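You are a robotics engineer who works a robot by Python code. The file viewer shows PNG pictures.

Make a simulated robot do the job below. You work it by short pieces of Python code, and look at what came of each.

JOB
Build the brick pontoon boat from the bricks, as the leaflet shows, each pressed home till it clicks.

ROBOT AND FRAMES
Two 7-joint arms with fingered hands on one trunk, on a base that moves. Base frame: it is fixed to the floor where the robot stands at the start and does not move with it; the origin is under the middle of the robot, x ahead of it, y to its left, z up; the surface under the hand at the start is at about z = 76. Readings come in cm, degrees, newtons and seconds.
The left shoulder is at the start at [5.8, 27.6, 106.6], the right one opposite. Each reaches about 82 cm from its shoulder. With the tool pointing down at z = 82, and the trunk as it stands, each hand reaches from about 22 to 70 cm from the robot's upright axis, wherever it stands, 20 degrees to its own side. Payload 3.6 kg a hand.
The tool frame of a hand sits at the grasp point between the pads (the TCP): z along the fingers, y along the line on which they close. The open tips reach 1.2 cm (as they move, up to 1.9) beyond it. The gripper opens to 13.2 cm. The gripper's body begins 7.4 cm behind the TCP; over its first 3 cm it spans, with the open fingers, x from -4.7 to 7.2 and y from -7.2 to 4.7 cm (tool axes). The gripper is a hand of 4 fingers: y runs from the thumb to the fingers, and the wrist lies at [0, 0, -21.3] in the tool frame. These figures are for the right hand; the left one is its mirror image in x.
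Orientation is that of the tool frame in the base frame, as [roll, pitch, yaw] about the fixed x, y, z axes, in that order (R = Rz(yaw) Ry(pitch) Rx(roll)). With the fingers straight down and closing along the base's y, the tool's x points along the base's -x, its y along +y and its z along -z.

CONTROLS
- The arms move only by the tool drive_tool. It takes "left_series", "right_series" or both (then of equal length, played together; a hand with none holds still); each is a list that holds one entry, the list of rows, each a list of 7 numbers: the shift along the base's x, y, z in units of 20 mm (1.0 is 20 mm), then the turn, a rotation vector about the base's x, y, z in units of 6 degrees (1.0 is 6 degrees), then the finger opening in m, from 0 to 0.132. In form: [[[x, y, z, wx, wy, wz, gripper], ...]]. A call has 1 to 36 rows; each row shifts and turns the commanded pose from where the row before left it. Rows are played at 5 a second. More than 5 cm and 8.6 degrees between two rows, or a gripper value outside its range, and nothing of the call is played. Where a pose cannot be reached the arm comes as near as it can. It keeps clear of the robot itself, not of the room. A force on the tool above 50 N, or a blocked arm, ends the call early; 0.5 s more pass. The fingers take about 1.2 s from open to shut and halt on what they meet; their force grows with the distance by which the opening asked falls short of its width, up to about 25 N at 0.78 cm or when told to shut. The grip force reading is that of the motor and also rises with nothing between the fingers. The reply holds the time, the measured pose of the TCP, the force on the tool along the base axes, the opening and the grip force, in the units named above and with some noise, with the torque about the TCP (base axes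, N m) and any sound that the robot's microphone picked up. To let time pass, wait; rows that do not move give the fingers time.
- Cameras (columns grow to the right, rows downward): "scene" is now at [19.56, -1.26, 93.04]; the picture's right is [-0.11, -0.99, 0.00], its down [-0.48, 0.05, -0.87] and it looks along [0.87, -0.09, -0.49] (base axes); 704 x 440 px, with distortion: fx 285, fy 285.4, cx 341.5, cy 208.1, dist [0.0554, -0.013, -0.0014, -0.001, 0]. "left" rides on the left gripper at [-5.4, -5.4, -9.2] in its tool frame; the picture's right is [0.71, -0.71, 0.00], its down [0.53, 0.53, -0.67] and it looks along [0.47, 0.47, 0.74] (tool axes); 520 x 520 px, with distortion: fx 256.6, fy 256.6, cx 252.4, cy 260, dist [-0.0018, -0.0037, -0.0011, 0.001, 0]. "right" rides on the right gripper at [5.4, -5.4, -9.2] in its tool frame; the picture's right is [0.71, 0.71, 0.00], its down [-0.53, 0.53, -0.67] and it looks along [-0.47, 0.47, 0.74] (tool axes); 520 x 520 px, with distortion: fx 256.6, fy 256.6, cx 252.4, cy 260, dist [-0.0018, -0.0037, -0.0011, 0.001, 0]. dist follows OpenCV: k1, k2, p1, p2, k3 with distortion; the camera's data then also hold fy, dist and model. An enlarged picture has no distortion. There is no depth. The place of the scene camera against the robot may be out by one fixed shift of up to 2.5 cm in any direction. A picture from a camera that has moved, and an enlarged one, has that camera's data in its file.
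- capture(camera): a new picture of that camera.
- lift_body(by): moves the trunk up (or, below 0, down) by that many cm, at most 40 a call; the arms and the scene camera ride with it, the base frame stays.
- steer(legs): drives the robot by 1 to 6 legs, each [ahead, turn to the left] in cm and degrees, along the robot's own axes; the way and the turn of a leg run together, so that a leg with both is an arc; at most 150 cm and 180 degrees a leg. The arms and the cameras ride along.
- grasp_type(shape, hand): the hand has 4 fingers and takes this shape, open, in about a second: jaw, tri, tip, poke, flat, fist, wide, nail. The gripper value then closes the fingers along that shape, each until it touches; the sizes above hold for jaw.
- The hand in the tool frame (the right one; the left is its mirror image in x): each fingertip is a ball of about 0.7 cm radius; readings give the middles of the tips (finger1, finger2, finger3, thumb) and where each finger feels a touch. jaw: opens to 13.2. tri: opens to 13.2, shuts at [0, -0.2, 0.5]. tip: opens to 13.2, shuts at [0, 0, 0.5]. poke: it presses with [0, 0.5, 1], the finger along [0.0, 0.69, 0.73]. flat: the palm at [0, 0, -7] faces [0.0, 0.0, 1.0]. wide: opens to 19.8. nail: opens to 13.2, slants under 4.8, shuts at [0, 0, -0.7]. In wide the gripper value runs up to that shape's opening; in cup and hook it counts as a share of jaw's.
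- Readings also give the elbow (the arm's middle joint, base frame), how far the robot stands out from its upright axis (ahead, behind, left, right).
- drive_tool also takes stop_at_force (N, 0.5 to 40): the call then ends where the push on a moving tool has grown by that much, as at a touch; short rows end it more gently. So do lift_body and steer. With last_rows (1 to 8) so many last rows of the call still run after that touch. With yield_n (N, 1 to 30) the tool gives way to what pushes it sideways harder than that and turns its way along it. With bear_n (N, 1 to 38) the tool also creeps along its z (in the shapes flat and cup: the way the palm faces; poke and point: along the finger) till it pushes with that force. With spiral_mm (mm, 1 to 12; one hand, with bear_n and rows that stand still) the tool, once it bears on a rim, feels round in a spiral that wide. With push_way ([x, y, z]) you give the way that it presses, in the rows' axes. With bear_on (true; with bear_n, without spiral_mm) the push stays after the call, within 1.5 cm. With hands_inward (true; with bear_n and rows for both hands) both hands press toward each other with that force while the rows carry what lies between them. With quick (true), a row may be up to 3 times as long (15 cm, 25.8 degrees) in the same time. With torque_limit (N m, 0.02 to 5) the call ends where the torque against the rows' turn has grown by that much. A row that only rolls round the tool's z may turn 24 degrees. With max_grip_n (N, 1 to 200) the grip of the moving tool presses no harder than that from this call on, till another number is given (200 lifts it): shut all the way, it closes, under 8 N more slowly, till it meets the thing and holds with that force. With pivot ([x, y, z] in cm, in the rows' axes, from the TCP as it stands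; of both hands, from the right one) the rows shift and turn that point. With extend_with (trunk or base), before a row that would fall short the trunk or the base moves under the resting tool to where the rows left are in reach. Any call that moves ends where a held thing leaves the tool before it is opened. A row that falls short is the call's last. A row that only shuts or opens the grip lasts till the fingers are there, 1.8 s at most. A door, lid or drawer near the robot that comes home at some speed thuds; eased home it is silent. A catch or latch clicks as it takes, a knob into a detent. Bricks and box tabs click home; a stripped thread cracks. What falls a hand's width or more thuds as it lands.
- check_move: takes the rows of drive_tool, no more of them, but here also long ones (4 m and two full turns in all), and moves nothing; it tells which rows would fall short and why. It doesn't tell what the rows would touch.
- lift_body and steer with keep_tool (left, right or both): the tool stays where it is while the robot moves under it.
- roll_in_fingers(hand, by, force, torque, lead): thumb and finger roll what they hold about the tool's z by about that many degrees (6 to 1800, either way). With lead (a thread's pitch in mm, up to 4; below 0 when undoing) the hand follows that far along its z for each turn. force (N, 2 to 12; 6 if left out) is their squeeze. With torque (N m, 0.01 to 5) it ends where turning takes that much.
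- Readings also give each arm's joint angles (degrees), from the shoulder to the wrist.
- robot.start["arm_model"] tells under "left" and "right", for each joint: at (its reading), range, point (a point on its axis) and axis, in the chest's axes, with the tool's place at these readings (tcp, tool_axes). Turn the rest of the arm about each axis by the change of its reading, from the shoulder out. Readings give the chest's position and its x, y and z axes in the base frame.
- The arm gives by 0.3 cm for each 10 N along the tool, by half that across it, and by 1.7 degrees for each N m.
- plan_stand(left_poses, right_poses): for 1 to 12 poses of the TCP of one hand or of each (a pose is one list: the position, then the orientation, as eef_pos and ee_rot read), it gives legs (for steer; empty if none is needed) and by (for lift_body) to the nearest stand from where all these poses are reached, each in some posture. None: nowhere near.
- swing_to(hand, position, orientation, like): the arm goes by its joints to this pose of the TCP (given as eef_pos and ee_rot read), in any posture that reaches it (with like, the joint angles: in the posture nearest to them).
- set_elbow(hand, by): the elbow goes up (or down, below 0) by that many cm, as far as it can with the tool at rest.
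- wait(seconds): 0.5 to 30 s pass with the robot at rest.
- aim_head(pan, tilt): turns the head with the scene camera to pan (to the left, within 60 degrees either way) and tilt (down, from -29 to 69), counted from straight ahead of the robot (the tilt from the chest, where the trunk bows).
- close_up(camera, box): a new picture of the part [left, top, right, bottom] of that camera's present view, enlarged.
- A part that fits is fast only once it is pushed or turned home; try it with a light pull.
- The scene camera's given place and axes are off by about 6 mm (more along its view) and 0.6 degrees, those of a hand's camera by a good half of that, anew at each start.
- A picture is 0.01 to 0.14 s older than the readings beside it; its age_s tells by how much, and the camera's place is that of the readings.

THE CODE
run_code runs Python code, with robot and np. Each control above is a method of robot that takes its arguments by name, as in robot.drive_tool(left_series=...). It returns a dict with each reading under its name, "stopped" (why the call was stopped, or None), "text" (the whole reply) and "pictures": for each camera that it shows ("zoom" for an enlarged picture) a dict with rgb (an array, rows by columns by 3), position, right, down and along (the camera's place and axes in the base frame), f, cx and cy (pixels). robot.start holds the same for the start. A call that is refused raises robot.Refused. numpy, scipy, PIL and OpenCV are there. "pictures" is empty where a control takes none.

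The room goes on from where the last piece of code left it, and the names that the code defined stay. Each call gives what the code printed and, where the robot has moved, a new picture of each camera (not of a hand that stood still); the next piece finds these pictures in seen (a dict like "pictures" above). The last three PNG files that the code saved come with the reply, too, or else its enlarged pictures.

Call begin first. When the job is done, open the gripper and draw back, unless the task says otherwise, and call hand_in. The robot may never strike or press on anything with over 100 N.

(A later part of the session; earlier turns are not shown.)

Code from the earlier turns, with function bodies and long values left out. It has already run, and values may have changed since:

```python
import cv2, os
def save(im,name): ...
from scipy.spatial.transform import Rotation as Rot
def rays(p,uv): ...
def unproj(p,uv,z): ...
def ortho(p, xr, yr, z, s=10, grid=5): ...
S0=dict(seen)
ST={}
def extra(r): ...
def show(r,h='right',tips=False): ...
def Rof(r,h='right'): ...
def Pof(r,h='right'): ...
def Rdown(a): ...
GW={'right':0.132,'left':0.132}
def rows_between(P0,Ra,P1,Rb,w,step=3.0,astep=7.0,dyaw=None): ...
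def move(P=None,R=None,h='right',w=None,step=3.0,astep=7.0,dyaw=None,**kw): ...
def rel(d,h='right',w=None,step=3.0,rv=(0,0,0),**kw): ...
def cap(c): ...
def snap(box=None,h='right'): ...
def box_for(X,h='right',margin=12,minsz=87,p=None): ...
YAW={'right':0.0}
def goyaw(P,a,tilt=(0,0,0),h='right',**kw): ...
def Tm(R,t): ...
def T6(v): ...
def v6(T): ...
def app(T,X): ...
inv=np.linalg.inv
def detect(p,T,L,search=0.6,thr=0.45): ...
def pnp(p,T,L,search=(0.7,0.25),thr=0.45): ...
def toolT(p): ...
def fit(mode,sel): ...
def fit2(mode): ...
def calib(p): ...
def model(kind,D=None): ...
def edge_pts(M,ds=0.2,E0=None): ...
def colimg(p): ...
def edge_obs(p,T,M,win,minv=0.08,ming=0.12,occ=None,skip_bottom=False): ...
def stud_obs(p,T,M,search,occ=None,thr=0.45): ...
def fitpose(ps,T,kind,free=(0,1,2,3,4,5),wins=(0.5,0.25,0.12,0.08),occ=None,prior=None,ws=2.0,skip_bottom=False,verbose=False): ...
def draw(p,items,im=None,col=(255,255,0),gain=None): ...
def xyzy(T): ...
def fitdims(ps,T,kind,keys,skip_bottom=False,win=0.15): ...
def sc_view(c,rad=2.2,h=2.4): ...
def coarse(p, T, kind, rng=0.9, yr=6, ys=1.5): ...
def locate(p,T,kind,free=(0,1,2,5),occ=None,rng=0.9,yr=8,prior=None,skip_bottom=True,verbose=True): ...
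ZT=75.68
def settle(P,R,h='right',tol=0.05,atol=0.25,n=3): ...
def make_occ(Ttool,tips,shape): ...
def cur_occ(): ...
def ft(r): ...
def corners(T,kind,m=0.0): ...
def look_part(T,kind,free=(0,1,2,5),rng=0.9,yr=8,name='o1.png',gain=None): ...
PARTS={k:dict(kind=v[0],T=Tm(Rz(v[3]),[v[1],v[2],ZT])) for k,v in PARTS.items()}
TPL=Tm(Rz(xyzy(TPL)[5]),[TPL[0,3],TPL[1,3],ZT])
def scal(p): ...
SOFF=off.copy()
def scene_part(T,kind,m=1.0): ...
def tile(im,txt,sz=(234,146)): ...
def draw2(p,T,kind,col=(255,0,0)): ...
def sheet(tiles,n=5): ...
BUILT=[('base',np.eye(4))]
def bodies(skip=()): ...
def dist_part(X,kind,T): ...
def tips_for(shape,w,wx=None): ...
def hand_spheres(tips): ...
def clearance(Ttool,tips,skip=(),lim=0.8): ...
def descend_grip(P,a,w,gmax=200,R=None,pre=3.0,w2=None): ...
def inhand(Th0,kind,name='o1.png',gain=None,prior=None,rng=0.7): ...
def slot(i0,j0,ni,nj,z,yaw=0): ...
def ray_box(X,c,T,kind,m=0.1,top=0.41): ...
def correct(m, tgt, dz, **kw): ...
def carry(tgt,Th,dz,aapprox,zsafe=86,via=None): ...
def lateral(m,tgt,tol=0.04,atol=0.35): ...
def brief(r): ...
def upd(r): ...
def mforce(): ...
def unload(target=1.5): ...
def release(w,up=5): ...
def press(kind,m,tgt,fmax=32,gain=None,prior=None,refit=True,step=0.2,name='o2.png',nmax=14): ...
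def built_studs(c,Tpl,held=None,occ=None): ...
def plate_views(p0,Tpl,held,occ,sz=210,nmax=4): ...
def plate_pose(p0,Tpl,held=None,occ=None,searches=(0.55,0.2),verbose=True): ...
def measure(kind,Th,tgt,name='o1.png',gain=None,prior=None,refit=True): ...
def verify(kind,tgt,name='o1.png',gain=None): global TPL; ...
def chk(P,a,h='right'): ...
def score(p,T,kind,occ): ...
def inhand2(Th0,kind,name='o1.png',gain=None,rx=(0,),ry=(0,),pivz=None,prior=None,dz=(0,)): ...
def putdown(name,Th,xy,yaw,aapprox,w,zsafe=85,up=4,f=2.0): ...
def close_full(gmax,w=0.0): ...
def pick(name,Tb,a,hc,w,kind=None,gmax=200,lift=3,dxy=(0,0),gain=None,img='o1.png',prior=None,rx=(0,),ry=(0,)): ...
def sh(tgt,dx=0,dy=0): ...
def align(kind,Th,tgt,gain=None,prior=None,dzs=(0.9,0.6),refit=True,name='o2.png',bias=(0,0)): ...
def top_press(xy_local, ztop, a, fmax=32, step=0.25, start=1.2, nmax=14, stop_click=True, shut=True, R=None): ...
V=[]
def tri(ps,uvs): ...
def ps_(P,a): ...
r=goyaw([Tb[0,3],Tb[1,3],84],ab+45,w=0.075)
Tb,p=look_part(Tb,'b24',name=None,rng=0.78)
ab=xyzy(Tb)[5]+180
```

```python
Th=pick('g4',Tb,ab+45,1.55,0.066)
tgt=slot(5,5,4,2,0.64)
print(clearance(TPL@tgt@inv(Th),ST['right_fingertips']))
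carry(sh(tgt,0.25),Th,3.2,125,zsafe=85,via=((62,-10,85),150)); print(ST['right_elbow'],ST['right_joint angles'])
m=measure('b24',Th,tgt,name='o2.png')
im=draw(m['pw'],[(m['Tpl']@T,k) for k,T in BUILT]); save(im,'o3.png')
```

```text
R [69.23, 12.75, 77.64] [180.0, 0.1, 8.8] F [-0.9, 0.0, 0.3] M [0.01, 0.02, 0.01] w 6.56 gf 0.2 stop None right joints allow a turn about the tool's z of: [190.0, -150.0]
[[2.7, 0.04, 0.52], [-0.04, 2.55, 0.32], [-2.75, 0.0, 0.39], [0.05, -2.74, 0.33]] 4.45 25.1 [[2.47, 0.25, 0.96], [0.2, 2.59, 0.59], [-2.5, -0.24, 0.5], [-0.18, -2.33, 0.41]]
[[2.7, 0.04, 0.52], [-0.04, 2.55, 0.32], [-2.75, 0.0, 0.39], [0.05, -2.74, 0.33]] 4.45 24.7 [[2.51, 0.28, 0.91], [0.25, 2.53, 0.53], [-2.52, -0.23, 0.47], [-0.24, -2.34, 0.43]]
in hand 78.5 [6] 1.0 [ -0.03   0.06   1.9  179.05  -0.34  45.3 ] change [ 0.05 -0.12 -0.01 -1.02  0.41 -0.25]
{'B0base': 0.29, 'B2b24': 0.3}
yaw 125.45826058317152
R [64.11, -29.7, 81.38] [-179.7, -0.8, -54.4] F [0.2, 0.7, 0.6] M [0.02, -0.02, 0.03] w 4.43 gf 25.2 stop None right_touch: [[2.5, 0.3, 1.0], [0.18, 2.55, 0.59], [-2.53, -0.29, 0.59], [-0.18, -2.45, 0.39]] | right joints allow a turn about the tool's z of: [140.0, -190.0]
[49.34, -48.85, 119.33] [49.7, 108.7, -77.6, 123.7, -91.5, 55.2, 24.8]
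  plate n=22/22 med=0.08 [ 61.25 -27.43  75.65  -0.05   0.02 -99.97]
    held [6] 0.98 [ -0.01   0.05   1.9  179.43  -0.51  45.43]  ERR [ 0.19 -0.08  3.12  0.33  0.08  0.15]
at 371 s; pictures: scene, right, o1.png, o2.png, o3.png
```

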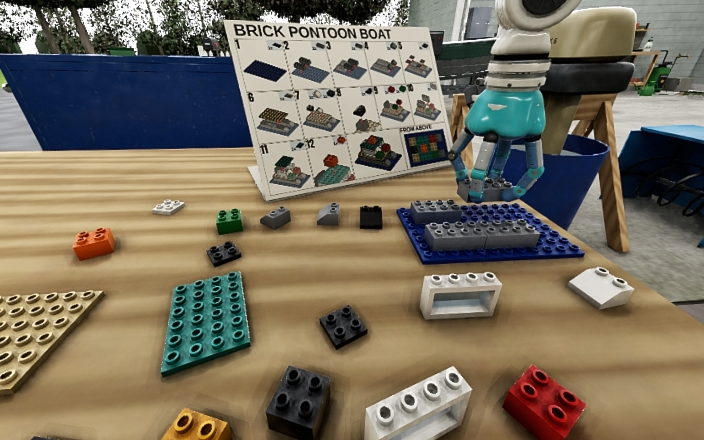

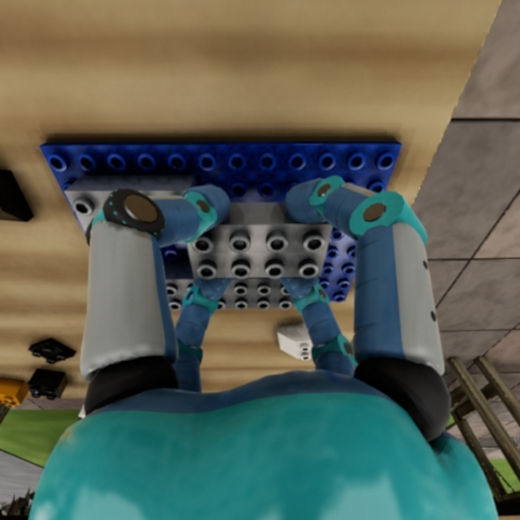

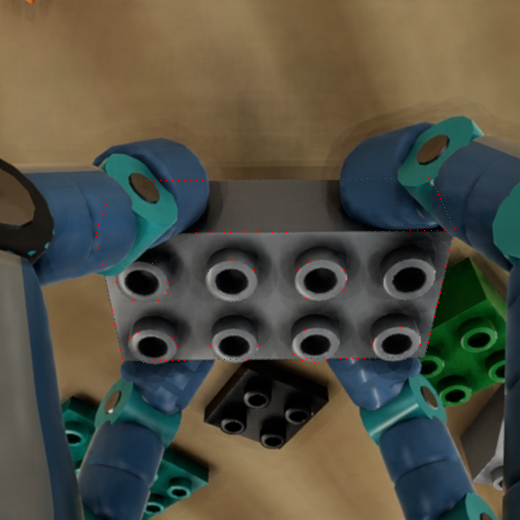

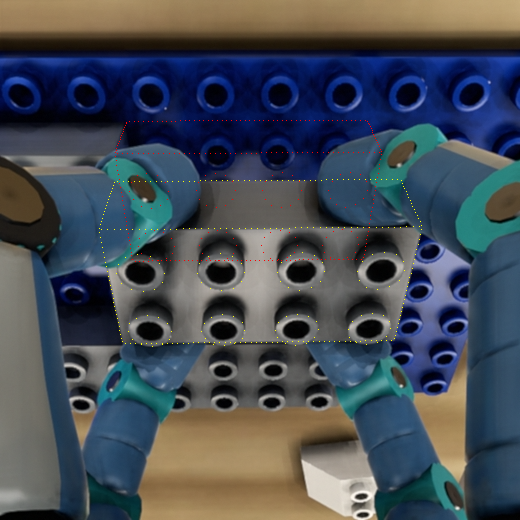

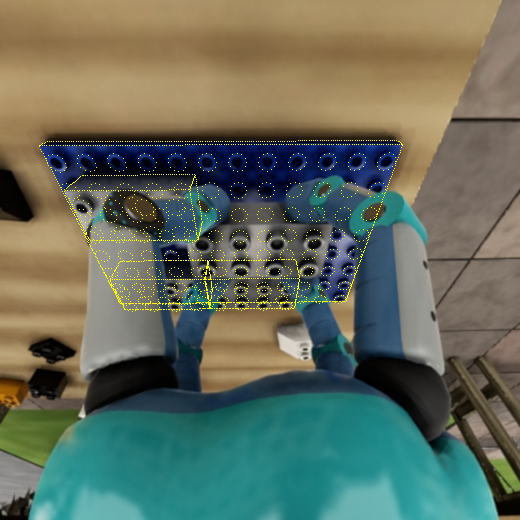

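```python
m,ok=align('b24',m['Th'],tgt,bias=(0.2,0),dzs=(1.0,0.6)); print(ok)
if ok:
    m,ok=press('b24',m,tgt,fmax=29); print(ok)
    if ok:
        release(0.058,up=5); verify('b24',tgt,name='o2.png'); BUILT.append(('b24',tgt))
```

```text
plate n=22/22 med=0.07 [ 61.25 -27.42  75.65  -0.07   0.02 -99.97]
    held [6] 0.97 [ -0.01   0.05   1.91 179.43  -0.48  45.44]  ERR [ 0.2  -0.07  3.13  0.35  0.04  0.13]
  plate n=15/17 med=0.11 [  61.18  -27.38   75.59   -0.2    -0.1  -100.  ]
    held [6] 0.96 [ -0.01   0.04   1.91 179.44  -0.55  45.51]  ERR [ 0.23  0.02  1.01  0.28  0.17 -0.51]
  plate n=15/18 med=0.06 [ 61.15 -27.53  75.78  -0.05   0.   -99.92]
    held [6] 0.95 [ -0.01   0.05   1.91 179.37  -0.36  45.41]  ERR [ 0.08 -0.    0.6   0.14 -0.06  0.11]
  plate n=13/16 med=0.14 [  61.2   -27.51   75.79   -0.11    0.09 -100.  ]
    held [6] 0.97 [ -0.01   0.05   1.91 179.35  -0.36  45.4 ]  ERR [ 0.04  0.01  0.54 -0.32 -0.08  0.1 ]
True
  plate n=13/16 med=0.11 [ 61.18 -27.52  75.63  -0.11   0.1  -99.96]
    held [6] 0.98 [ -0.01   0.06   1.91 179.21  -0.28  45.38]  ERR [ 0.01 -0.02  0.35 -0.47 -0.17  0.08]
  F [-1.32 -0.82  4.17] z 78.47 
  F [-2.11 -0.95  8.29] z 78.45 
  F [-2.64 -1.38 12.69] z 78.42 
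  F [-3.43 -2.4  17.01] z 78.44 
  F [-3.73 -2.39 19.88] z 78.42 
  F [-3.68 -1.18 21.94] z 78.39 
  ** SOUND 384.9 heard: click
  F [-2.09 -1.02 21.37] z 78.07 
  plate n=13/15 med=0.09 [ 61.13 -27.39  75.59  -0.15   0.06 -99.87]
    held [6] 1.0 [ -0.02   0.08   1.86 179.09  -0.41  45.46]  ERR [ 0.01 -0.03 -0.01 -0.12 -0.14  0.02]
True
  unloaded [0.6  0.56 1.25]
[[3.4, -0.02, 0.55], [-0.02, 3.77, 0.53], [-3.19, 0.01, 0.42], [-0.01, -3.17, 0.55]] 5.48 0.0 [None, [-0.01, 3.73, 1.37], [-3.11, -0.19, 1.22], [-0.34, -3.03, 0.65]]
  plate n=34/34 med=0.07 [  61.12  -27.55   75.7    -0.12    0.1  -100.03]
    verify [6] 1.0 [ 0.   -0.01 -0.01  0.02 -0.14  0.02]
at 394 s; pictures: scene, right, o2.png
```

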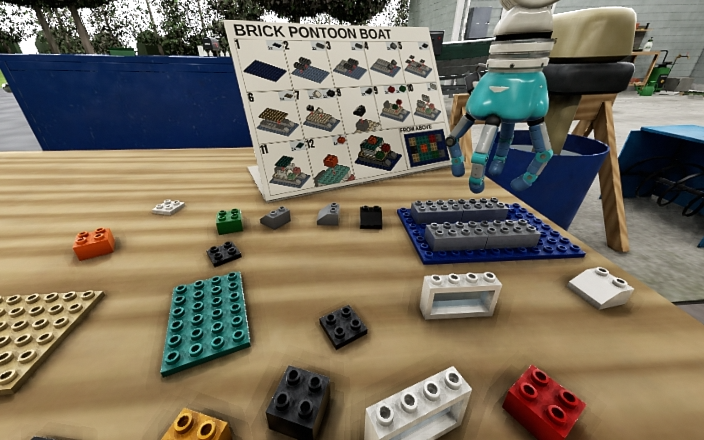

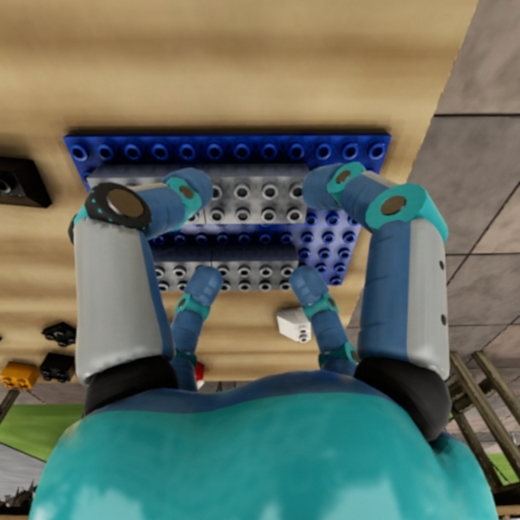

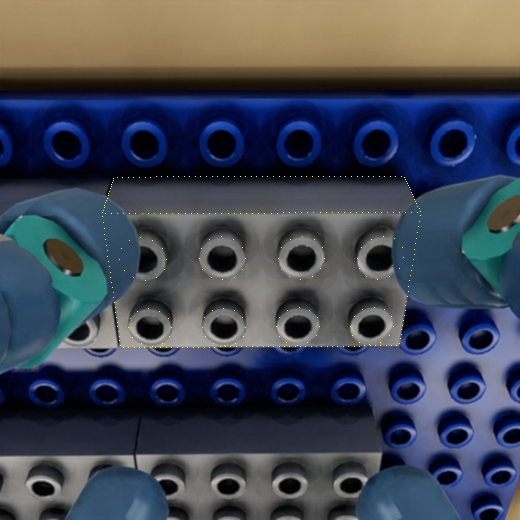

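```python
pn=scal(cap('scene'))
p0=dict(S0['scene']); 
pz={'position':np.array([19.98,-2.15,97.51])-SOFF,'right':np.array([-0.1749,-0.9846,0.0002]),'down':np.array([-0.1387,0.0245,-0.99]),'along':np.array([0.9748,-0.1732,-0.1409]),'f':903.4,'cx':309.7,'cy':230.1}
cs=[tri([pz,pn],uv) for uv in [[(63,22),(222,20)],[(540,33),(431,28)],[(106,426),(267,198)],[(641,357),(457,163)]]]
for c in cs: print(c)
print(unproj(pn,[(267,200),(457,165),(249,168)],ZT))
LB0,LB1=unproj(pn,[(267,200),(457,165)],ZT)
ln=np.cross(LB1-LB0,cs[0][0]-LB0); ln/=np.linalg.norm(ln); ln*=-np.sign(ln[0]); print(ln)
def leaf_dist(X):
    u=(LB1-LB0)/np.linalg.norm(LB1-LB0); d=(X-LB0)@ln; s=(X-LB0)@u
    return np.where(s<0,np.hypot(np.maximum(d,0),s),d)
_cl=clearance
def clearance(Ttool,tips,skip=(),lim=0.8):
    out=_cl(Ttool,tips,skip,lim); P,Rr=hand_spheres(tips)
    P=np.r_[P,[[6.5,-6.5,-11],[0,0,-11],[0,0,-19]]]; Rr=np.r_[Rr,3.5,6.5,6]
    d=(leaf_dist(app(Ttool,P))-Rr).min()
    if d<3: out['leaflet']=round(float(d),2)
    return out
Tb=PARTS['s2']['T']; a=xyzy(Tb)[5]
print(clearance(Tm(Rdown(a),np.r_[Tb[:2,3],ZT+1.85]),tips_for('jaw',4.6)))
r=rel([0,0,2]); r=goyaw([68,-6,85],a,w=0.06); show(r)
PARTS['s2']['T'],p=look_part(Tb,'slope',name='o1.png')
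PARTS['s1']['T'],p=look_part(PARTS['s1']['T'],'slope',name='o2.png',yr=20)
```

```text
(array([24.085, -1.898, 96.406]), [0.57, 0.57])
(array([107.385, -40.958, 102.51 ]), [0.09, 0.09])
(array([85.256,  1.222, 72.827]), [0.32, 0.32])
(array([ 92.702, -44.951,  73.526]), [0.03, 0.03])
[[ 78.286   1.299  75.68 ]
 [ 86.073 -40.12   75.68 ]
 [ 95.12    4.799  75.68 ]]
[-0.353 -0.066 -0.933]
{'s1': 0.78, 's2': 0.67, 'sk': 0.07, 'table': 0.6, 'leaflet': -21.62}
R [68.05, -5.94, 84.91] [179.7, -0.1, -107.4] F [-0.7, 0.1, -0.8] M [0.02, -0.03, -0.02] w 5.91 gf 0.1 stop None right joints allow a turn about the tool's z of: [70.0, -270.0]
slope {'ne': [90], 'ns': [2], 'med': 0.051, 'inl': 0.94}
[69.42 -8.25 75.72  0.    0.   72.46]
slope {'ne': [49], 'ns': [1], 'med': 0.039, 'inl': 0.97}
[70.85 -0.64 75.86  0.    0.   38.53]
at 398 s; pictures: scene, right, o1.png, o2.png
```

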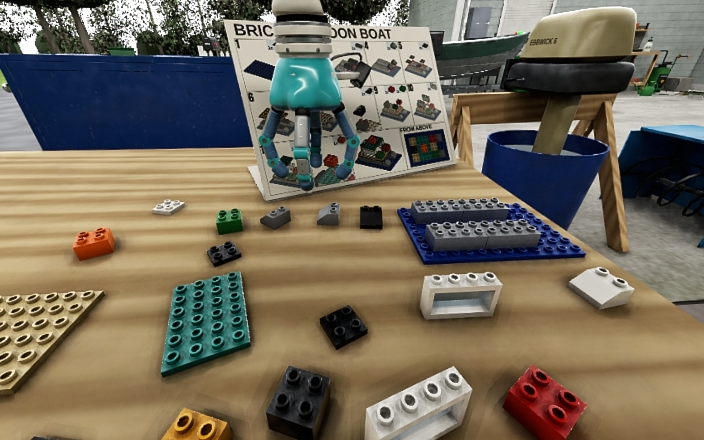

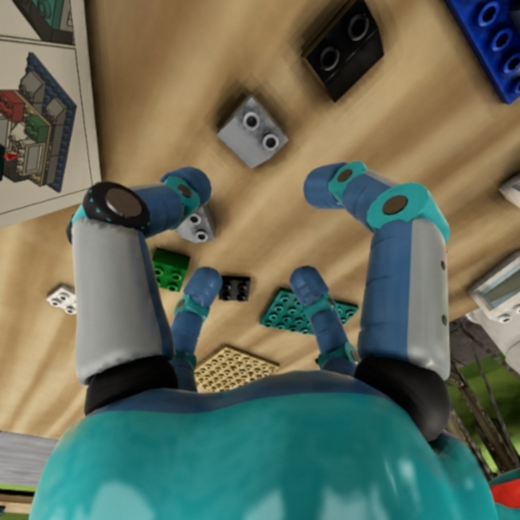

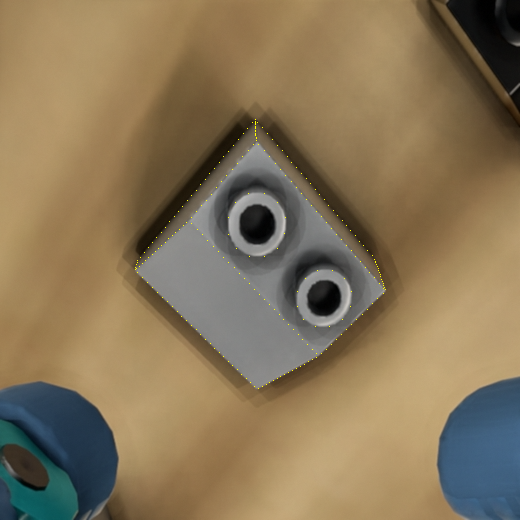

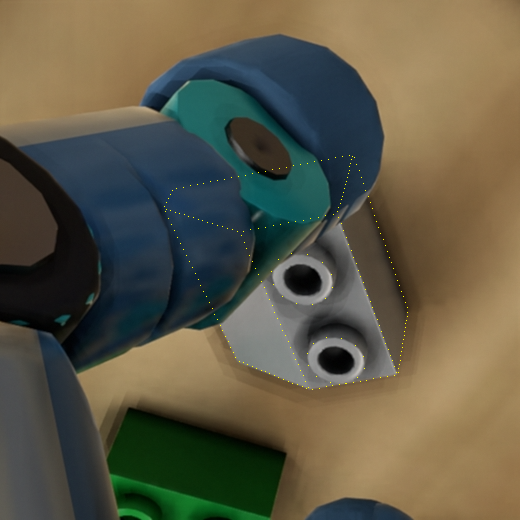

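```python
u=(LB1-LB0)/np.linalg.norm(LB1-LB0)
tops=[]
for uv,B in(((222,20),LB0),((431,28),LB1)):
    c,v=rays(pn,uv); v=v[0]; t=((B-c)@u)/(v@u); tops.append(c+v*t); print(c+v*t)
ln=np.cross(LB1-LB0,tops[1]-LB1); ln/=np.linalg.norm(ln); ln*=-np.sign(ln[0]); print(ln)
PARTS['sk']['T'],p=look_part(PARTS['sk']['T'],'slope',name='o1.png',gain=0.5)
for k in('s2','s1'):
    Tb=PARTS[k]['T']
    for da in(0,180,270):
        a=xyzy(Tb)[5]+da; print(k,a,clearance(Tm(Rdown(a),np.r_[Tb[:2,3],ZT+1.85]),tips_for('jaw',4.4)))
# staging spots for a two-finger regrasp
for xy in[(60,-7),(61,-7),(59,-8),(62,-6),(64,12),(66,12)]:
    for a in range(0,180,15):
        c1=clearance(Tm(Rdown(a),[*xy,ZT+1.85]),tips_for('tip',5),skip=['s2']); c2=clearance(Tm(Rdown(a),[*xy,ZT+1.85]),tips_for('tiph',3),skip=['s2'])
        c={k:min(c1.get(k,9),c2.get(k,9)) for k in set(c1)|set(c2) if k!='table'}
        if not c or min(c.values())>0.5: print(xy,a,c)
```

```text
[100.905   5.552 102.43 ]
[100.772 -37.356 101.969]
[-0.854 -0.161  0.494]
slope {'ne': [86], 'ns': [2], 'med': 0.072, 'inl': 1.0}
[ 66.82 -14.01  75.67   0.     0.   163.26]
s2 72.46 {'s2': 0.57, 'sk': 0.19, 'table': 0.6}
s2 252.45999999999998 {'s2': 0.57, 'sk': 0.19, 'table': 0.6}
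s2 342.46 {'s2': 0.57, 'sk': 0.19, 'table': 0.6}
s1 38.53 {'s1': 0.57, 'table': 0.6}
s1 218.53 {'s1': 0.57, 'table': 0.6}
s1 308.53 {'s1': 0.57, 'table': 0.6}
(60, -7) 15 {}
(60, -7) 30 {}
(60, -7) 45 {}
(60, -7) 60 {}
(60, -7) 75 {}
(60, -7) 90 {}
(60, -7) 105 {}
(60, -7) 120 {'sk': 0.78}
(60, -7) 165 {'p1': 0.59}
(61, -7) 0 {'p1': 0.73}
(61, -7) 15 {}
(61, -7) 60 {}
(61, -7) 75 {}
(61, -7) 90 {}
(61, -7) 105 {}
(61, -7) 150 {'sk': 0.68}
(61, -7) 165 {}
(59, -8) 15 {}
(59, -8) 45 {}
(59, -8) 60 {}
(59, -8) 75 {'B0base': 0.8}
(59, -8) 90 {'B0base': 0.75}
(59, -8) 105 {}
(59, -8) 120 {}
(62, -6) 0 {}
(62, -6) 60 {}
(62, -6) 75 {}
(62, -6) 90 {}
(62, -6) 105 {'sk': 0.75}
(62, -6) 150 {}
(62, -6) 165 {}
(64, 12) 0 {}
(64, 12) 165 {}
(66, 12) 0 {}
(66, 12) 45 {'teal': 0.62}
(66, 12) 105 {}
(66, 12) 165 {'p2': 0.72}
at 399 s; pictures: scene, o1.png
```

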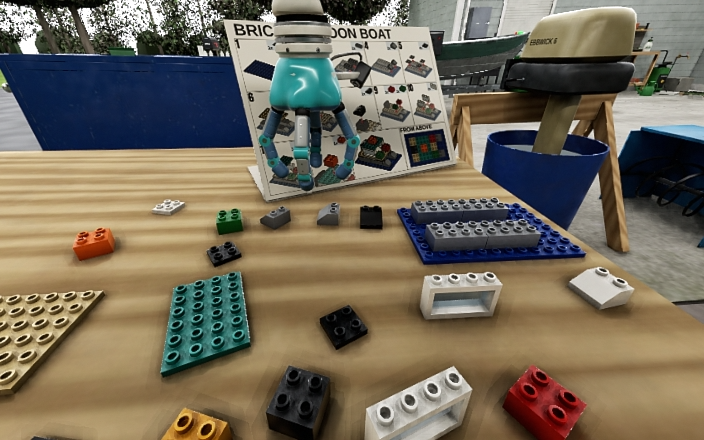

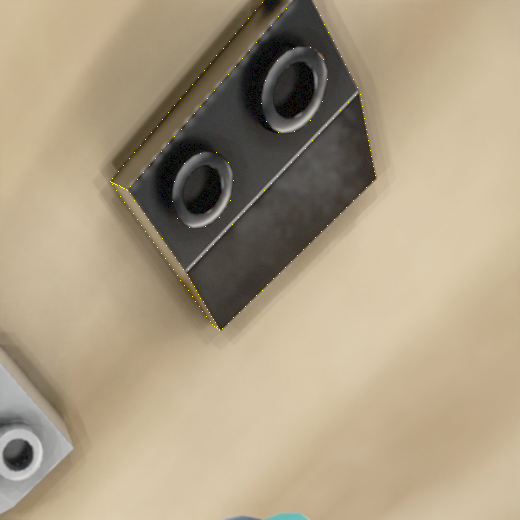

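```python
Tb=PARTS['s1']['T']; a=xyzy(Tb)[5]+180
r=goyaw([66,-3,85],150); r=goyaw([Tb[0,3],Tb[1,3],83],a); show(r)
Tb,p=look_part(Tb,'slope',name=None); PARTS['s1']['T']=Tb; a=xyzy(Tb)[5]+180
Th=pick('s1',Tb,a,1.25,0.047,gmax=10,img='o1.png',rx=(0,),ry=(-5,0,5))
```

```text
R [70.84, -0.8, 83.08] [-179.5, -0.3, 38.4] F [0.8, -0.4, 0.1] M [0.01, 0.02, -0.03] w 5.91 gf 0.1 stop None right joints allow a turn about the tool's z of: [220.0, -120.0]
slope {'ne': [93], 'ns': [2], 'med': 0.074, 'inl': 0.87}
[70.84 -0.61 75.84  0.    0.   38.51]
R [70.9, -0.83, 77.56] [179.8, -0.3, 38.8] F [0.0, 0.1, -0.3] M [-0.01, -0.02, -0.02] w 4.65 gf 0.0 stop None right joints allow a turn about the tool's z of: [220.0, -120.0]
[[1.8, 0.03, 0.46], [0.0, 2.12, 0.46], [-1.84, 0.03, 0.4], [0.01, -1.94, 0.54]] 2.57 9.9 [[1.48, 0.02, 0.99], [0.03, 1.76, 0.52], [-1.5, -0.02, 0.37], [-0.03, -1.47, 0.57]]
[[1.8, 0.03, 0.46], [0.0, 2.12, 0.46], [-1.84, 0.03, 0.4], [0.01, -1.94, 0.54]] 2.6 6.8 [[1.52, 0.22, 1.0], [-0.02, 1.61, 0.48], [-1.43, 0.05, 0.49], [-0.01, -1.47, 0.49]]
in hand 47.0 [2] 0.94 [  0.01   0.13   1.9  179.96  -5.08  -0.02] change [-0.07 -0.35 -0.18 -0.25  4.78  0.3 ]
at 416 s; pictures: scene, right, o1.png
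```

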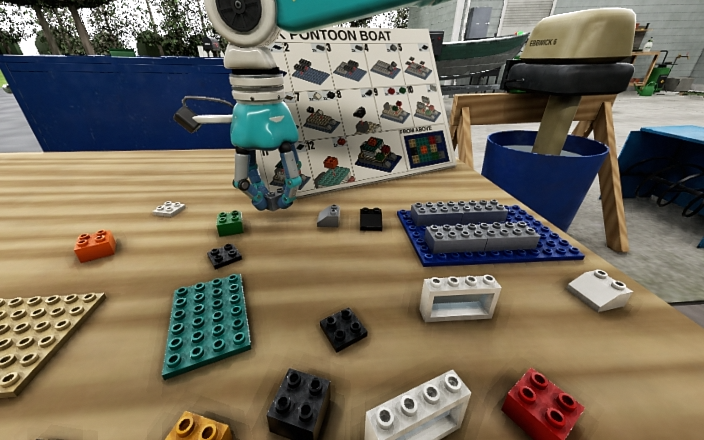

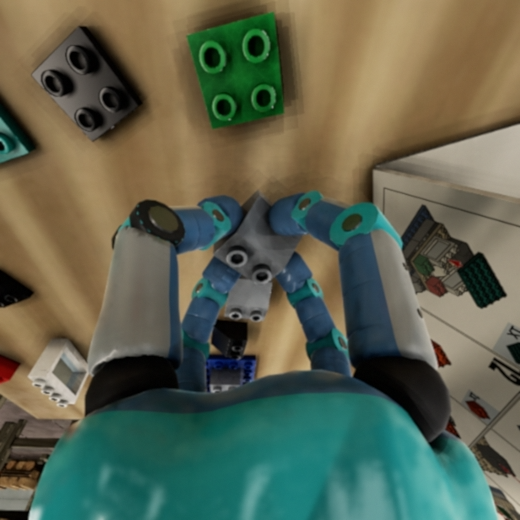

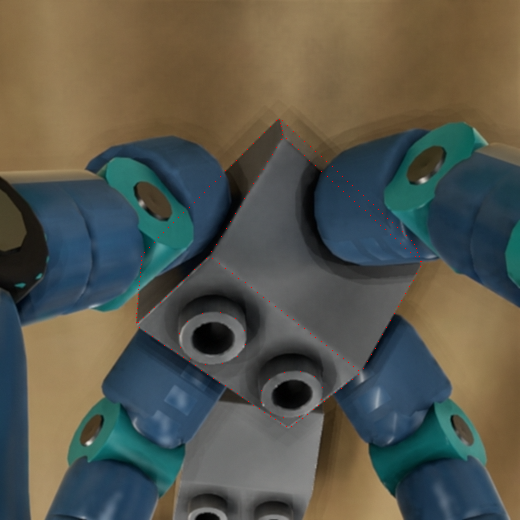

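```python
r=move([66,-4,83]); Th=inhand2(Th,'slope',name=None,ry=(-3,0,3))
T=putdown('s1',Th,(60,-7),-100,80,0.055,zsafe=83,up=5)
r=rel([0,0,1.5]); r=upd(robot.grasp_type(shape='tip',hand='right'))
r=goyaw([60,-7,82.5],102,w=0.055)
Tb,p=look_part(T,'slope',name='o1.png'); PARTS['s1']['T']=Tb
a=xyzy(Tb)[5]+180+22; P=app(Tb,[-0.3,0,0]); P[2]=ZT+1.9
print(clearance(Tm(Rdown(a),P),tips_for('tip',5)),clearance(Tm(Rdown(a),P),tips_for('tiph',3),skip=['s1']))
tgt=slot(9,1,2,2,0.64); Th0=inv(Tm(Rdown(a),P))@Tb
print(clearance(TPL@tgt@inv(Th0),tips_for('tiph',2.9)),clearance(TPL@tgt@inv(Th0),tips_for('tip',4.4)))
```

```text
in hand 51.9 [2] 0.97 [ -0.01   0.14   1.9  179.79  -5.6    0.08] change [-0.02 -0.01 -0.01 -0.16  0.52 -0.1 ]
yaw 80.06820611843062
R [60.26, -6.83, 77.6] [-179.7, -5.8, -100.0] F [-1.3, 0.6, 2.1] M [-0.01, 0.02, 0.0] w 2.53 gf 7.7 stop stopped in row 6 (right hand): the force on the tool changed by as much as was asked; the commanded pose now lies on the row's line, as far along as the tool got right_touch: [[1.49, 0.17, 0.99], [0.06, 1.65, 0.55], [-1.47, 0.01, 0.58], [0.02, -1.52, 0.47]] | right joints allow a turn about the tool's z of: [80.0, -280.0] | stopped in row 6 (right hand): the force on the tool changed by as much as was asked; the commanded pose now lies on the row's line, as far along as the tool got
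down at [  60.1    -6.99   75.7     0.1    -0.2  -100.05]
[[3.4, -0.03, 0.53], [-0.06, 3.51, 0.51], [-3.53, 0.02, 0.5], [-0.03, -3.46, 0.46]] 5.67 0.1 [None, None, [-3.64, 0.25, 1.34], None]
slope {'ne': [88], 'ns': [2], 'med': 0.074, 'inl': 0.94}
[  60.14   -7.03   75.85    0.      0.   -100.77]
{'s1': 0.64, 'table': 0.65} {'table': 0.65}
{'B0base': 0.07, 'B1b24': 0.71, 'B3b24': -0.08} {'B0base': 0.07, 'B3b24': 0.39, 'B4b24': 0.46}
at 436 s; pictures: scene, right, o1.png
```

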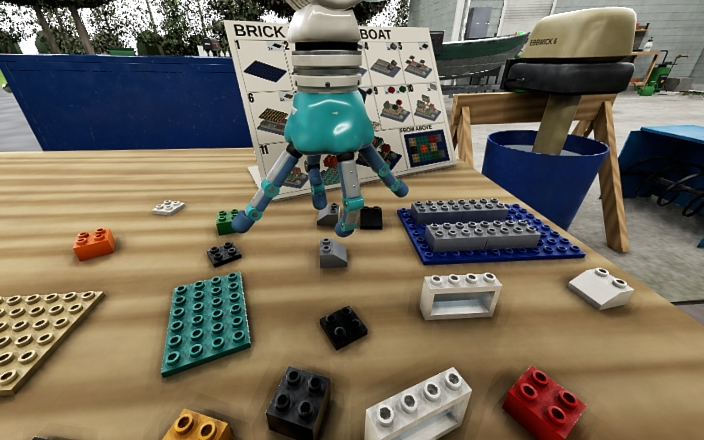

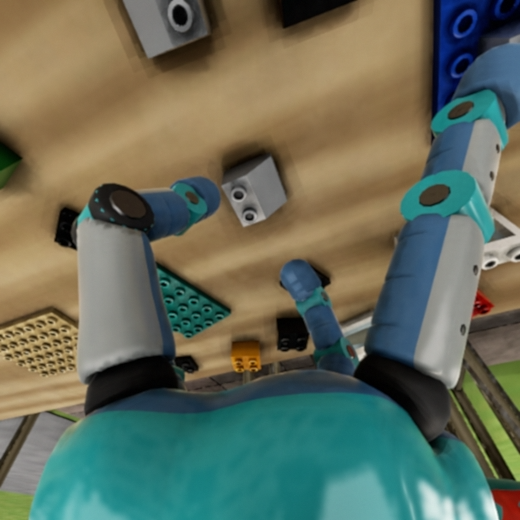

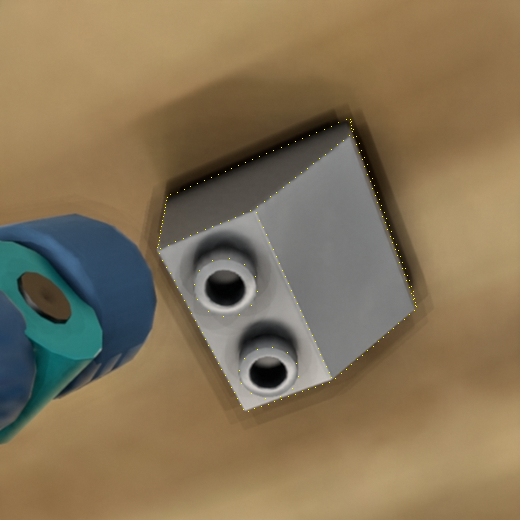

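```python
fitdims([p],Tb,'slope',['lip','flat'],True)
fitdims([p],Tb,'slope',['lip','flat','SH'],True)
Tb[2,3]=ZT
Th=pick('s1',Tb,a,1.38,0.052,gmax=20,dxy=(-0.22,0),img='o1.png',ry=(-4,0,4))
for k in range(2):
    upd(robot.wait(seconds=3)); Th=inhand2(Th,'slope')
ft(ST['last'])
```

```text
{'lip': 0.655, 'flat': 0.013} [  60.16   -7.05   75.83    1.03   -0.96 -100.89] 0.17
{'lip': 0.654, 'flat': 0.013, 'SH': 0.408} [  60.16   -7.05   75.83    1.03   -0.96 -100.89] 0.18
R [60.31, -6.83, 77.64] [179.8, -0.2, -79.1] F [0.1, -0.2, -0.9] M [-0.01, 0.02, -0.03] w 5.27 gf 0.1 stop None right joints allow a turn about the tool's z of: [90.0, -260.0]
[[7.68, 0.0, 0.29], [0.06, 2.11, 0.42], [-7.72, 0.03, 0.39], [0.03, -1.96, 0.42]] 3.11 20.2 [None, [0.03, 1.7, 0.33], None, [-0.12, -1.6, 0.45]]
[[7.67, 0.0, 0.37], [0.06, 2.11, 0.42], [-7.44, -0.04, 0.43], [0.03, -1.96, 0.42]] 3.11 20.0 [None, [0.11, 1.69, 0.38], None, [-0.03, -1.65, 0.46]]
in hand 76.7 [2] 0.94 [  0.17   0.21   1.88 179.66   0.41  15.76] change [ 0.01 -0.01  0.08 -0.45 -0.68  5.92]
in hand 76.5 [2] 0.94 [  0.17   0.21   1.88 179.3    0.21  15.69] change [-0.    0.    0.   -0.36  0.19  0.07]
in hand 76.6 [2] 0.94 [  0.17   0.21   1.88 179.3    0.21  15.69] change [-0.  0.  0.  0.  0. -0.]
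[[7.67, 0.0, 0.37], [0.06, 2.11, 0.42], [-7.44, -0.04, 0.43], [0.03, -1.96, 0.42]] 3.11 19.8 [None, [0.09, 1.7, 0.42], None, [-0.15, -1.55, 0.34]]
at 454 s; pictures: scene, right, o1.png
```

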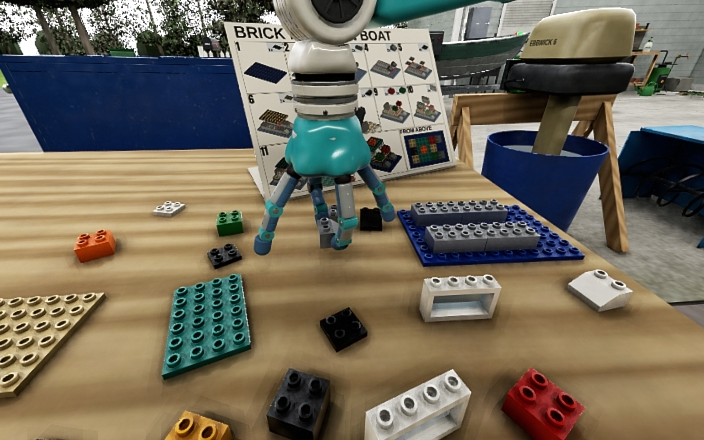

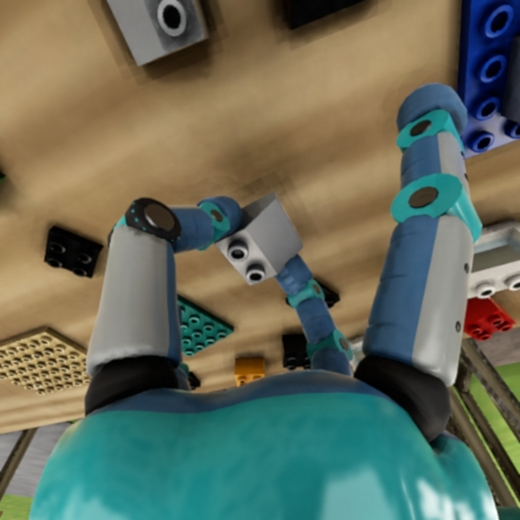

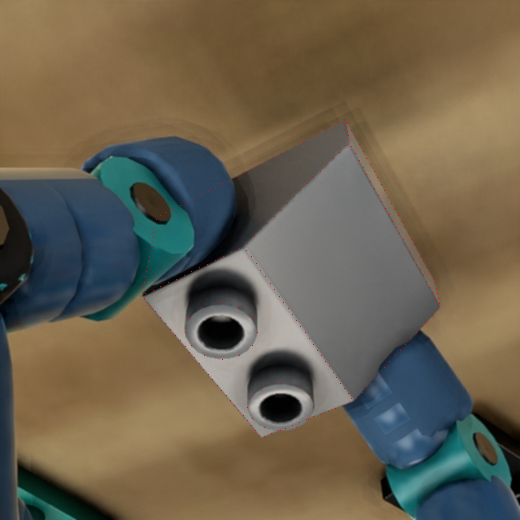

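```python
c=clearance(TPL@tgt@inv(Th),ST['right_fingertips']); print(c, app(inv(TPL)@TPL@tgt@inv(Th),ST['right_fingertips']))
if min(c.get('B1b24',1),c.get('B3b24',1))<0.1:
    T=putdown('s1',Th,(60,-7),-100,96,0.056,zsafe=80,up=4)
    r=goyaw([60,-7,82.0],109)
    Tb,p=look_part(T,'slope',name=None,free=(0,1,5)); a=xyzy(Tb)[5]+180+29
    Th=pick('s1',Tb,a,1.38,0.056,gmax=20,dxy=(-0.15,0),img='o1.png',ry=(-4,0,4))
    c=clearance(TPL@tgt@inv(Th),ST['right_fingertips']); print(c, app(tgt@inv(Th),ST['right_fingertips']))
```

```text
{'B0base': 0.29, 'B1b24': -0.06, 'B3b24': -0.5} [[13.571 -0.985  2.15 ]
 [ 6.815 -5.074  2.075]
 [-0.987 -5.033  2.095]
 [ 5.685 -1.165  2.127]]
yaw 95.69375861770531
R [60.12, -6.88, 77.53] [-179.2, 0.0, -84.3] F [-0.8, 0.6, 1.4] M [-0.02, 0.03, 0.0] w 3.12 gf 20.1 stop stopped in row 8 (right hand): the force on the tool changed by as much as was asked; the commanded pose now lies on the row's line, as far along as the tool got right_touch: [-, [0.07, 1.73, 0.49], -, [-0.12, -1.6, 0.41]] | right joints allow a turn about the tool's z of: [80.0, -270.0] | stopped in row 8 (right hand): the force on the tool changed by as much as was asked; the commanded pose now lies on the row's line, as far along as the tool got
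down at [ 59.95  -7.07  75.65   0.07   0.   -99.99]
[[9.62, -0.05, -0.93], [-0.02, 3.35, 0.5], [-9.56, -0.04, -0.91], [0.04, -3.5, 0.52]] 5.53 0.0 None
slope {'ne': [89], 'ns': [2], 'med': 0.069, 'inl': 0.98}
[ 60.08  -7.06  75.68   0.     0.   -98.86]
R [60.21, -6.75, 77.66] [-179.6, 0.0, -69.7] F [0.3, 0.0, -0.1] M [0.0, 0.03, -0.02] w 5.53 gf 0.0 stop None right joints allow a turn about the tool's z of: [100.0, -250.0]
[[7.64, 0.03, 0.41], [0.01, 2.07, 0.39], [-7.81, -0.04, 0.37], [-0.05, -1.99, 0.4]] 3.11 19.7 [None, [0.08, 1.69, 0.4], None, [-0.08, -1.63, 0.41]]
[[7.52, 0.01, 0.35], [0.01, 2.07, 0.39], [-7.81, -0.04, 0.37], [-0.05, -1.99, 0.4]] 3.11 19.8 [None, [0.06, 1.75, 0.42], None, [-0.1, -1.58, 0.39]]
in hand 25.0 [1] 0.72 [   0.51    0.19    1.81 -174.49    1.94   21.81] change [ 0.2   0.18  0.17  5.99 -1.41  7.42]
{'B0base': 0.14, 'B1b24': 0.41, 'B3b24': -0.24, 'B4b24': 0.77} [[12.892 -0.323  1.613]
 [ 6.687 -4.988  2.234]
 [-1.352 -5.902  2.615]
 [ 5.123 -1.254  1.917]]
at 477 s; pictures: scene, right, o1.png
```

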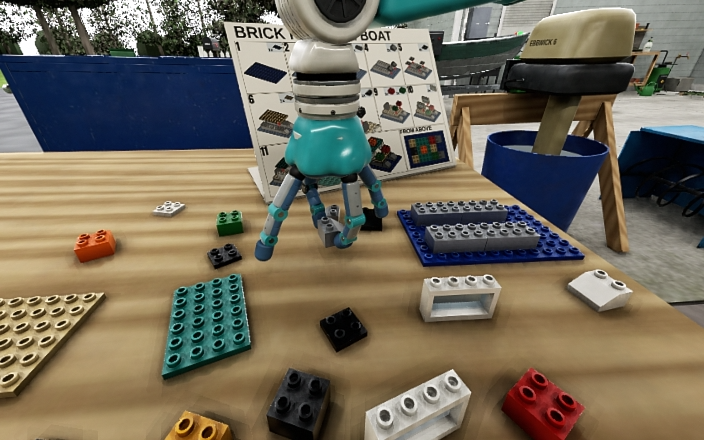

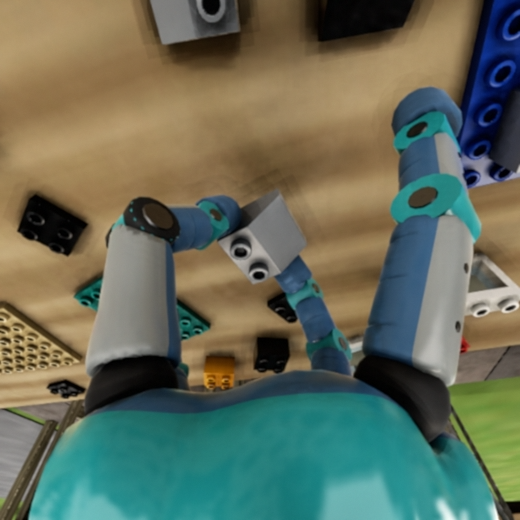

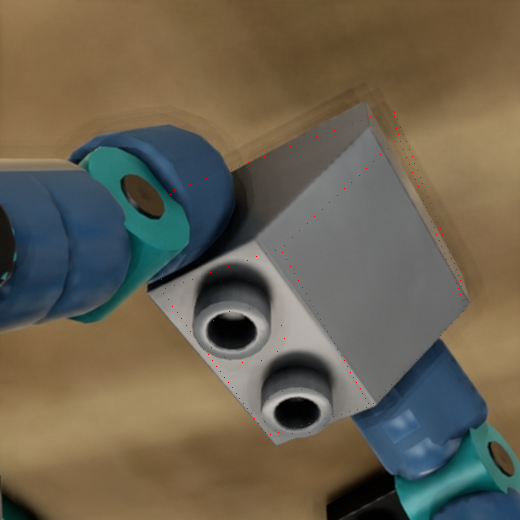

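```python
def inhand2(Th0,kind,name='o1.png',gain=None,rx=(0,),ry=(0,),rz=(0,),pivz=None,prior=None,dz=(0,)):
    Tt=Tm(Rof(ST),Pof(ST)); p=calib(snap(box_for(corners(Tt@Th0,kind,0.6)))); occ=cur_occ(); best=None
    h=model(kind)['h'] if pivz is None else pivz
    for a in rx:
      for b in ry:
        for c in rz:
          for z in dz:
            D=T6(np.array([0,0,h+z,0,0,c]))@T6(np.array([0,0,0,a,b,0.]))@T6(np.array([0,0,-h,0,0,0.]))
            try: T,info=locate(p,toolT(p)@Th0@D,kind,free=range(6),occ=occ,skip_bottom=False,prior=prior,rng=0.6,verbose=False)
            except Exception as ex: continue
            s=score(p,T,kind,occ)
            if best is None or s>best[0]: best=(s,T,info)
    s,T,info=best; Th=inv(toolT(p))@T; print('in hand',round(s,1),info['ns'],info['inl'],xyzy(Th),'change',v6(inv(Th0)@Th).round(2))
    if name: save(draw(p,[(T,kind)],gain=gain,col=(255,0,0)),name)
    return Th
Th=inhand2(Tm(Rot.from_euler('xyz',[180,0,15],degrees=True).as_matrix(),[0.3,0.2,1.88]),'slope',rz=(-5,0,5),name='o2.png')
r=rel([0,0,5]); r=goyaw([73,-36,85],95); p=calib(snap())
save(ortho(p,(55,90),(-55,-20),ZT,s=16,grid=5),'o1.png'); print(ST['right_elbow'],ST['right_joint angles'])
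```

```text
in hand 76.0 [2] 0.97 [  0.39   0.21   1.82 179.1    0.84  14.71] change [ 0.09  0.01  0.06 -0.9  -0.85  0.28]
[49.87, -48.04, 119.32] [43.2, 107.3, -66.6, 99.9, -75.7, 62.1, 29.1]
at 482 s; pictures: scene, right, o2.png, o1.png
```

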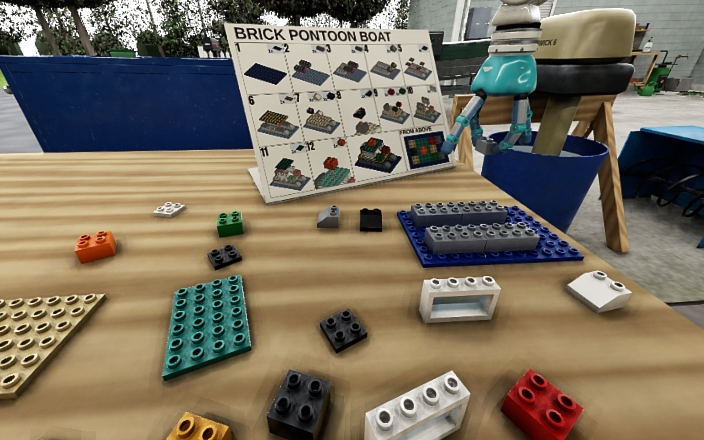

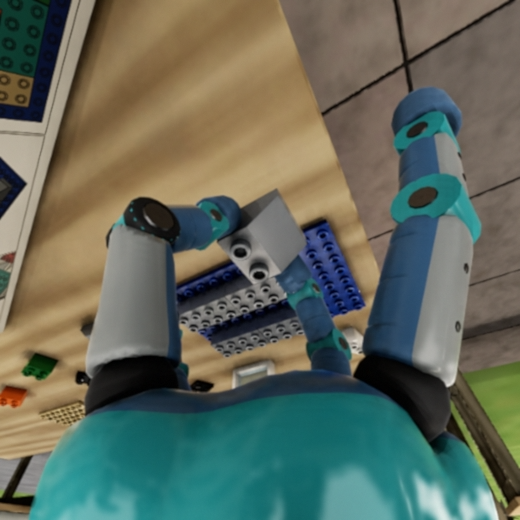

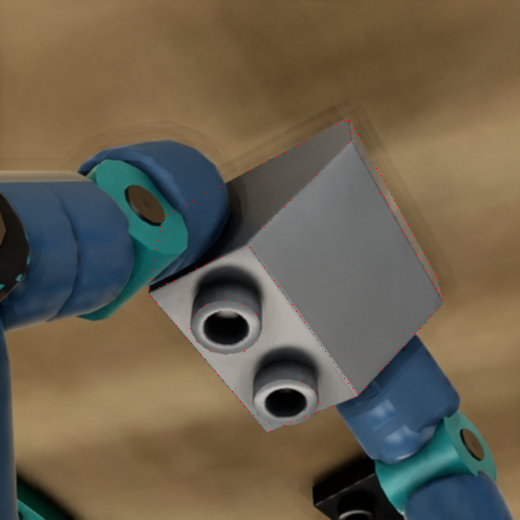

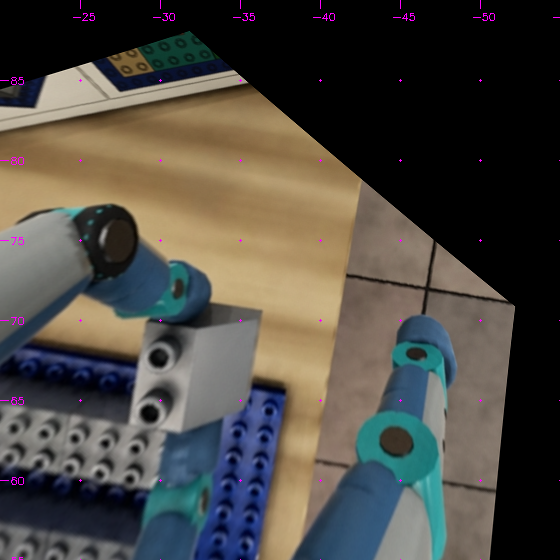

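```python
STG=(74,-37.3)
T=putdown('s1',Th,STG,-100,95,0.052,zsafe=80,up=4)
def tilted_pick(name,T,theta=16,hc=1.4,dx=-0.15,gain=None):
    r=goyaw([T[0,3],T[1,3],82.0],xyzy(T)[5]+180)
    Tb,p=look_part(T,'slope',name=None,free=(0,1,5),gain=gain); a=xyzy(Tb)[5]+180
    R=Rot.from_rotvec(Tb[:3,1]*theta,degrees=True).as_matrix()@Rdown(a)
    P=app(Tb,[dx,0,hc])-R[:,2]*0.45
    print('tips',app(inv(Tb)@Tm(R,P),tips_for('tiph',3)).round(2).tolist(),clearance(Tm(R,P),tips_for('tip',5.2),skip=[name]))
    if not descend_grip(P,a,0.052,R=R,pre=3): return None
    Th0=inv(Tm(Rof(ST),Pof(ST)))@Tb
    r=close_full(22); show(r); r=rel([0,0,4],step=1); upd(robot.wait(seconds=1.5)); PARTS[name]['used']=True
    return inhand2(Th0,'slope',ry=(-4,0,4),gain=gain)
Th=tilted_pick('s1',T)
print(clearance(TPL@tgt@inv(Th),ST['right_fingertips']), app(tgt@inv(Th),ST['right_fingertips']))
```

```text
yaw 94.71755489394843
R [74.24, -37.12, 77.46] [-179.1, 0.3, -85.3] F [-0.3, 0.8, 2.2] M [0.02, 0.04, -0.01] w 3.04 gf 20.3 stop stopped in row 8 (right hand): the force on the tool changed by as much as was asked; the commanded pose now lies on the row's line, as far along as the tool got right_touch: [-, [0.13, 1.71, 0.55], -, [-0.13, -1.57, 0.4]] | right joints allow a turn about the tool's z of: [140.0, -200.0] | stopped in row 8 (right hand): the force on the tool changed by as much as was asked; the commanded pose now lies on the row's line, as far along as the tool got
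down at [  74.09  -37.51   75.64   -0.11   -0.33 -100.02]
[[9.23, 0.05, -0.59], [-0.05, 3.33, 0.49], [-9.52, 0.03, -0.86], [-0.02, -3.2, 0.5]] 5.15 0.1 None
slope {'ne': [79], 'ns': [2], 'med': 0.037, 'inl': 0.98}
[ 74.04 -37.4   75.68   0.     0.   -98.71]
tips [[7.07, -0.0, -0.64], [-0.16, -2.2, 1.35], [-7.35, 0.0, 3.5], [-0.16, 2.2, 1.35]] {'table': -0.88}
R [73.94, -37.52, 77.47] [179.9, 15.7, -98.5] F [0.5, -0.2, 0.1] M [0.02, -0.02, 0.0] w 5.15 gf 0.0 stop None right joints allow a turn about the tool's z of: [160.0, -190.0]
[[8.32, -0.04, 0.26], [0.01, 2.1, 0.38], [-7.63, -0.05, 0.41], [0.0, -1.69, 0.44]] 2.9 22.3 [None, [-0.01, 1.81, 0.43], None, [-0.02, -1.44, 0.41]]
R [73.92, -37.53, 77.46] [179.9, 15.7, -98.5] F [0.2, 0.0, -0.2] M [0.01, -0.03, -0.02] w 2.9 gf 22.3 stop None left_mean force: [0.05, 0.05, -0.14] | right_mean force: [-0.15, 0.21, 0.18] | right_touch: [-, [-0.01, 1.81, 0.43], -, [-0.02, -1.44, 0.41]] | right joints allow a turn about the tool's z of: [160.0, -190.0]
in hand 63.9 [2] 0.86 [   0.28    0.27    1.68 -179.93   16.78    0.08] change [-0.05 -0.35  0.1  -0.04 -1.09  0.16]
{'B0base': 0.18, 'B3b24': 0.37, 'table': -0.97} [[13.804 -2.902 -0.22 ]
 [ 6.516 -5.03   1.961]
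 [-0.698 -2.937  4.092]
 [ 6.484 -1.24   1.903]]
at 506 s; pictures: scene, right, o1.png
```

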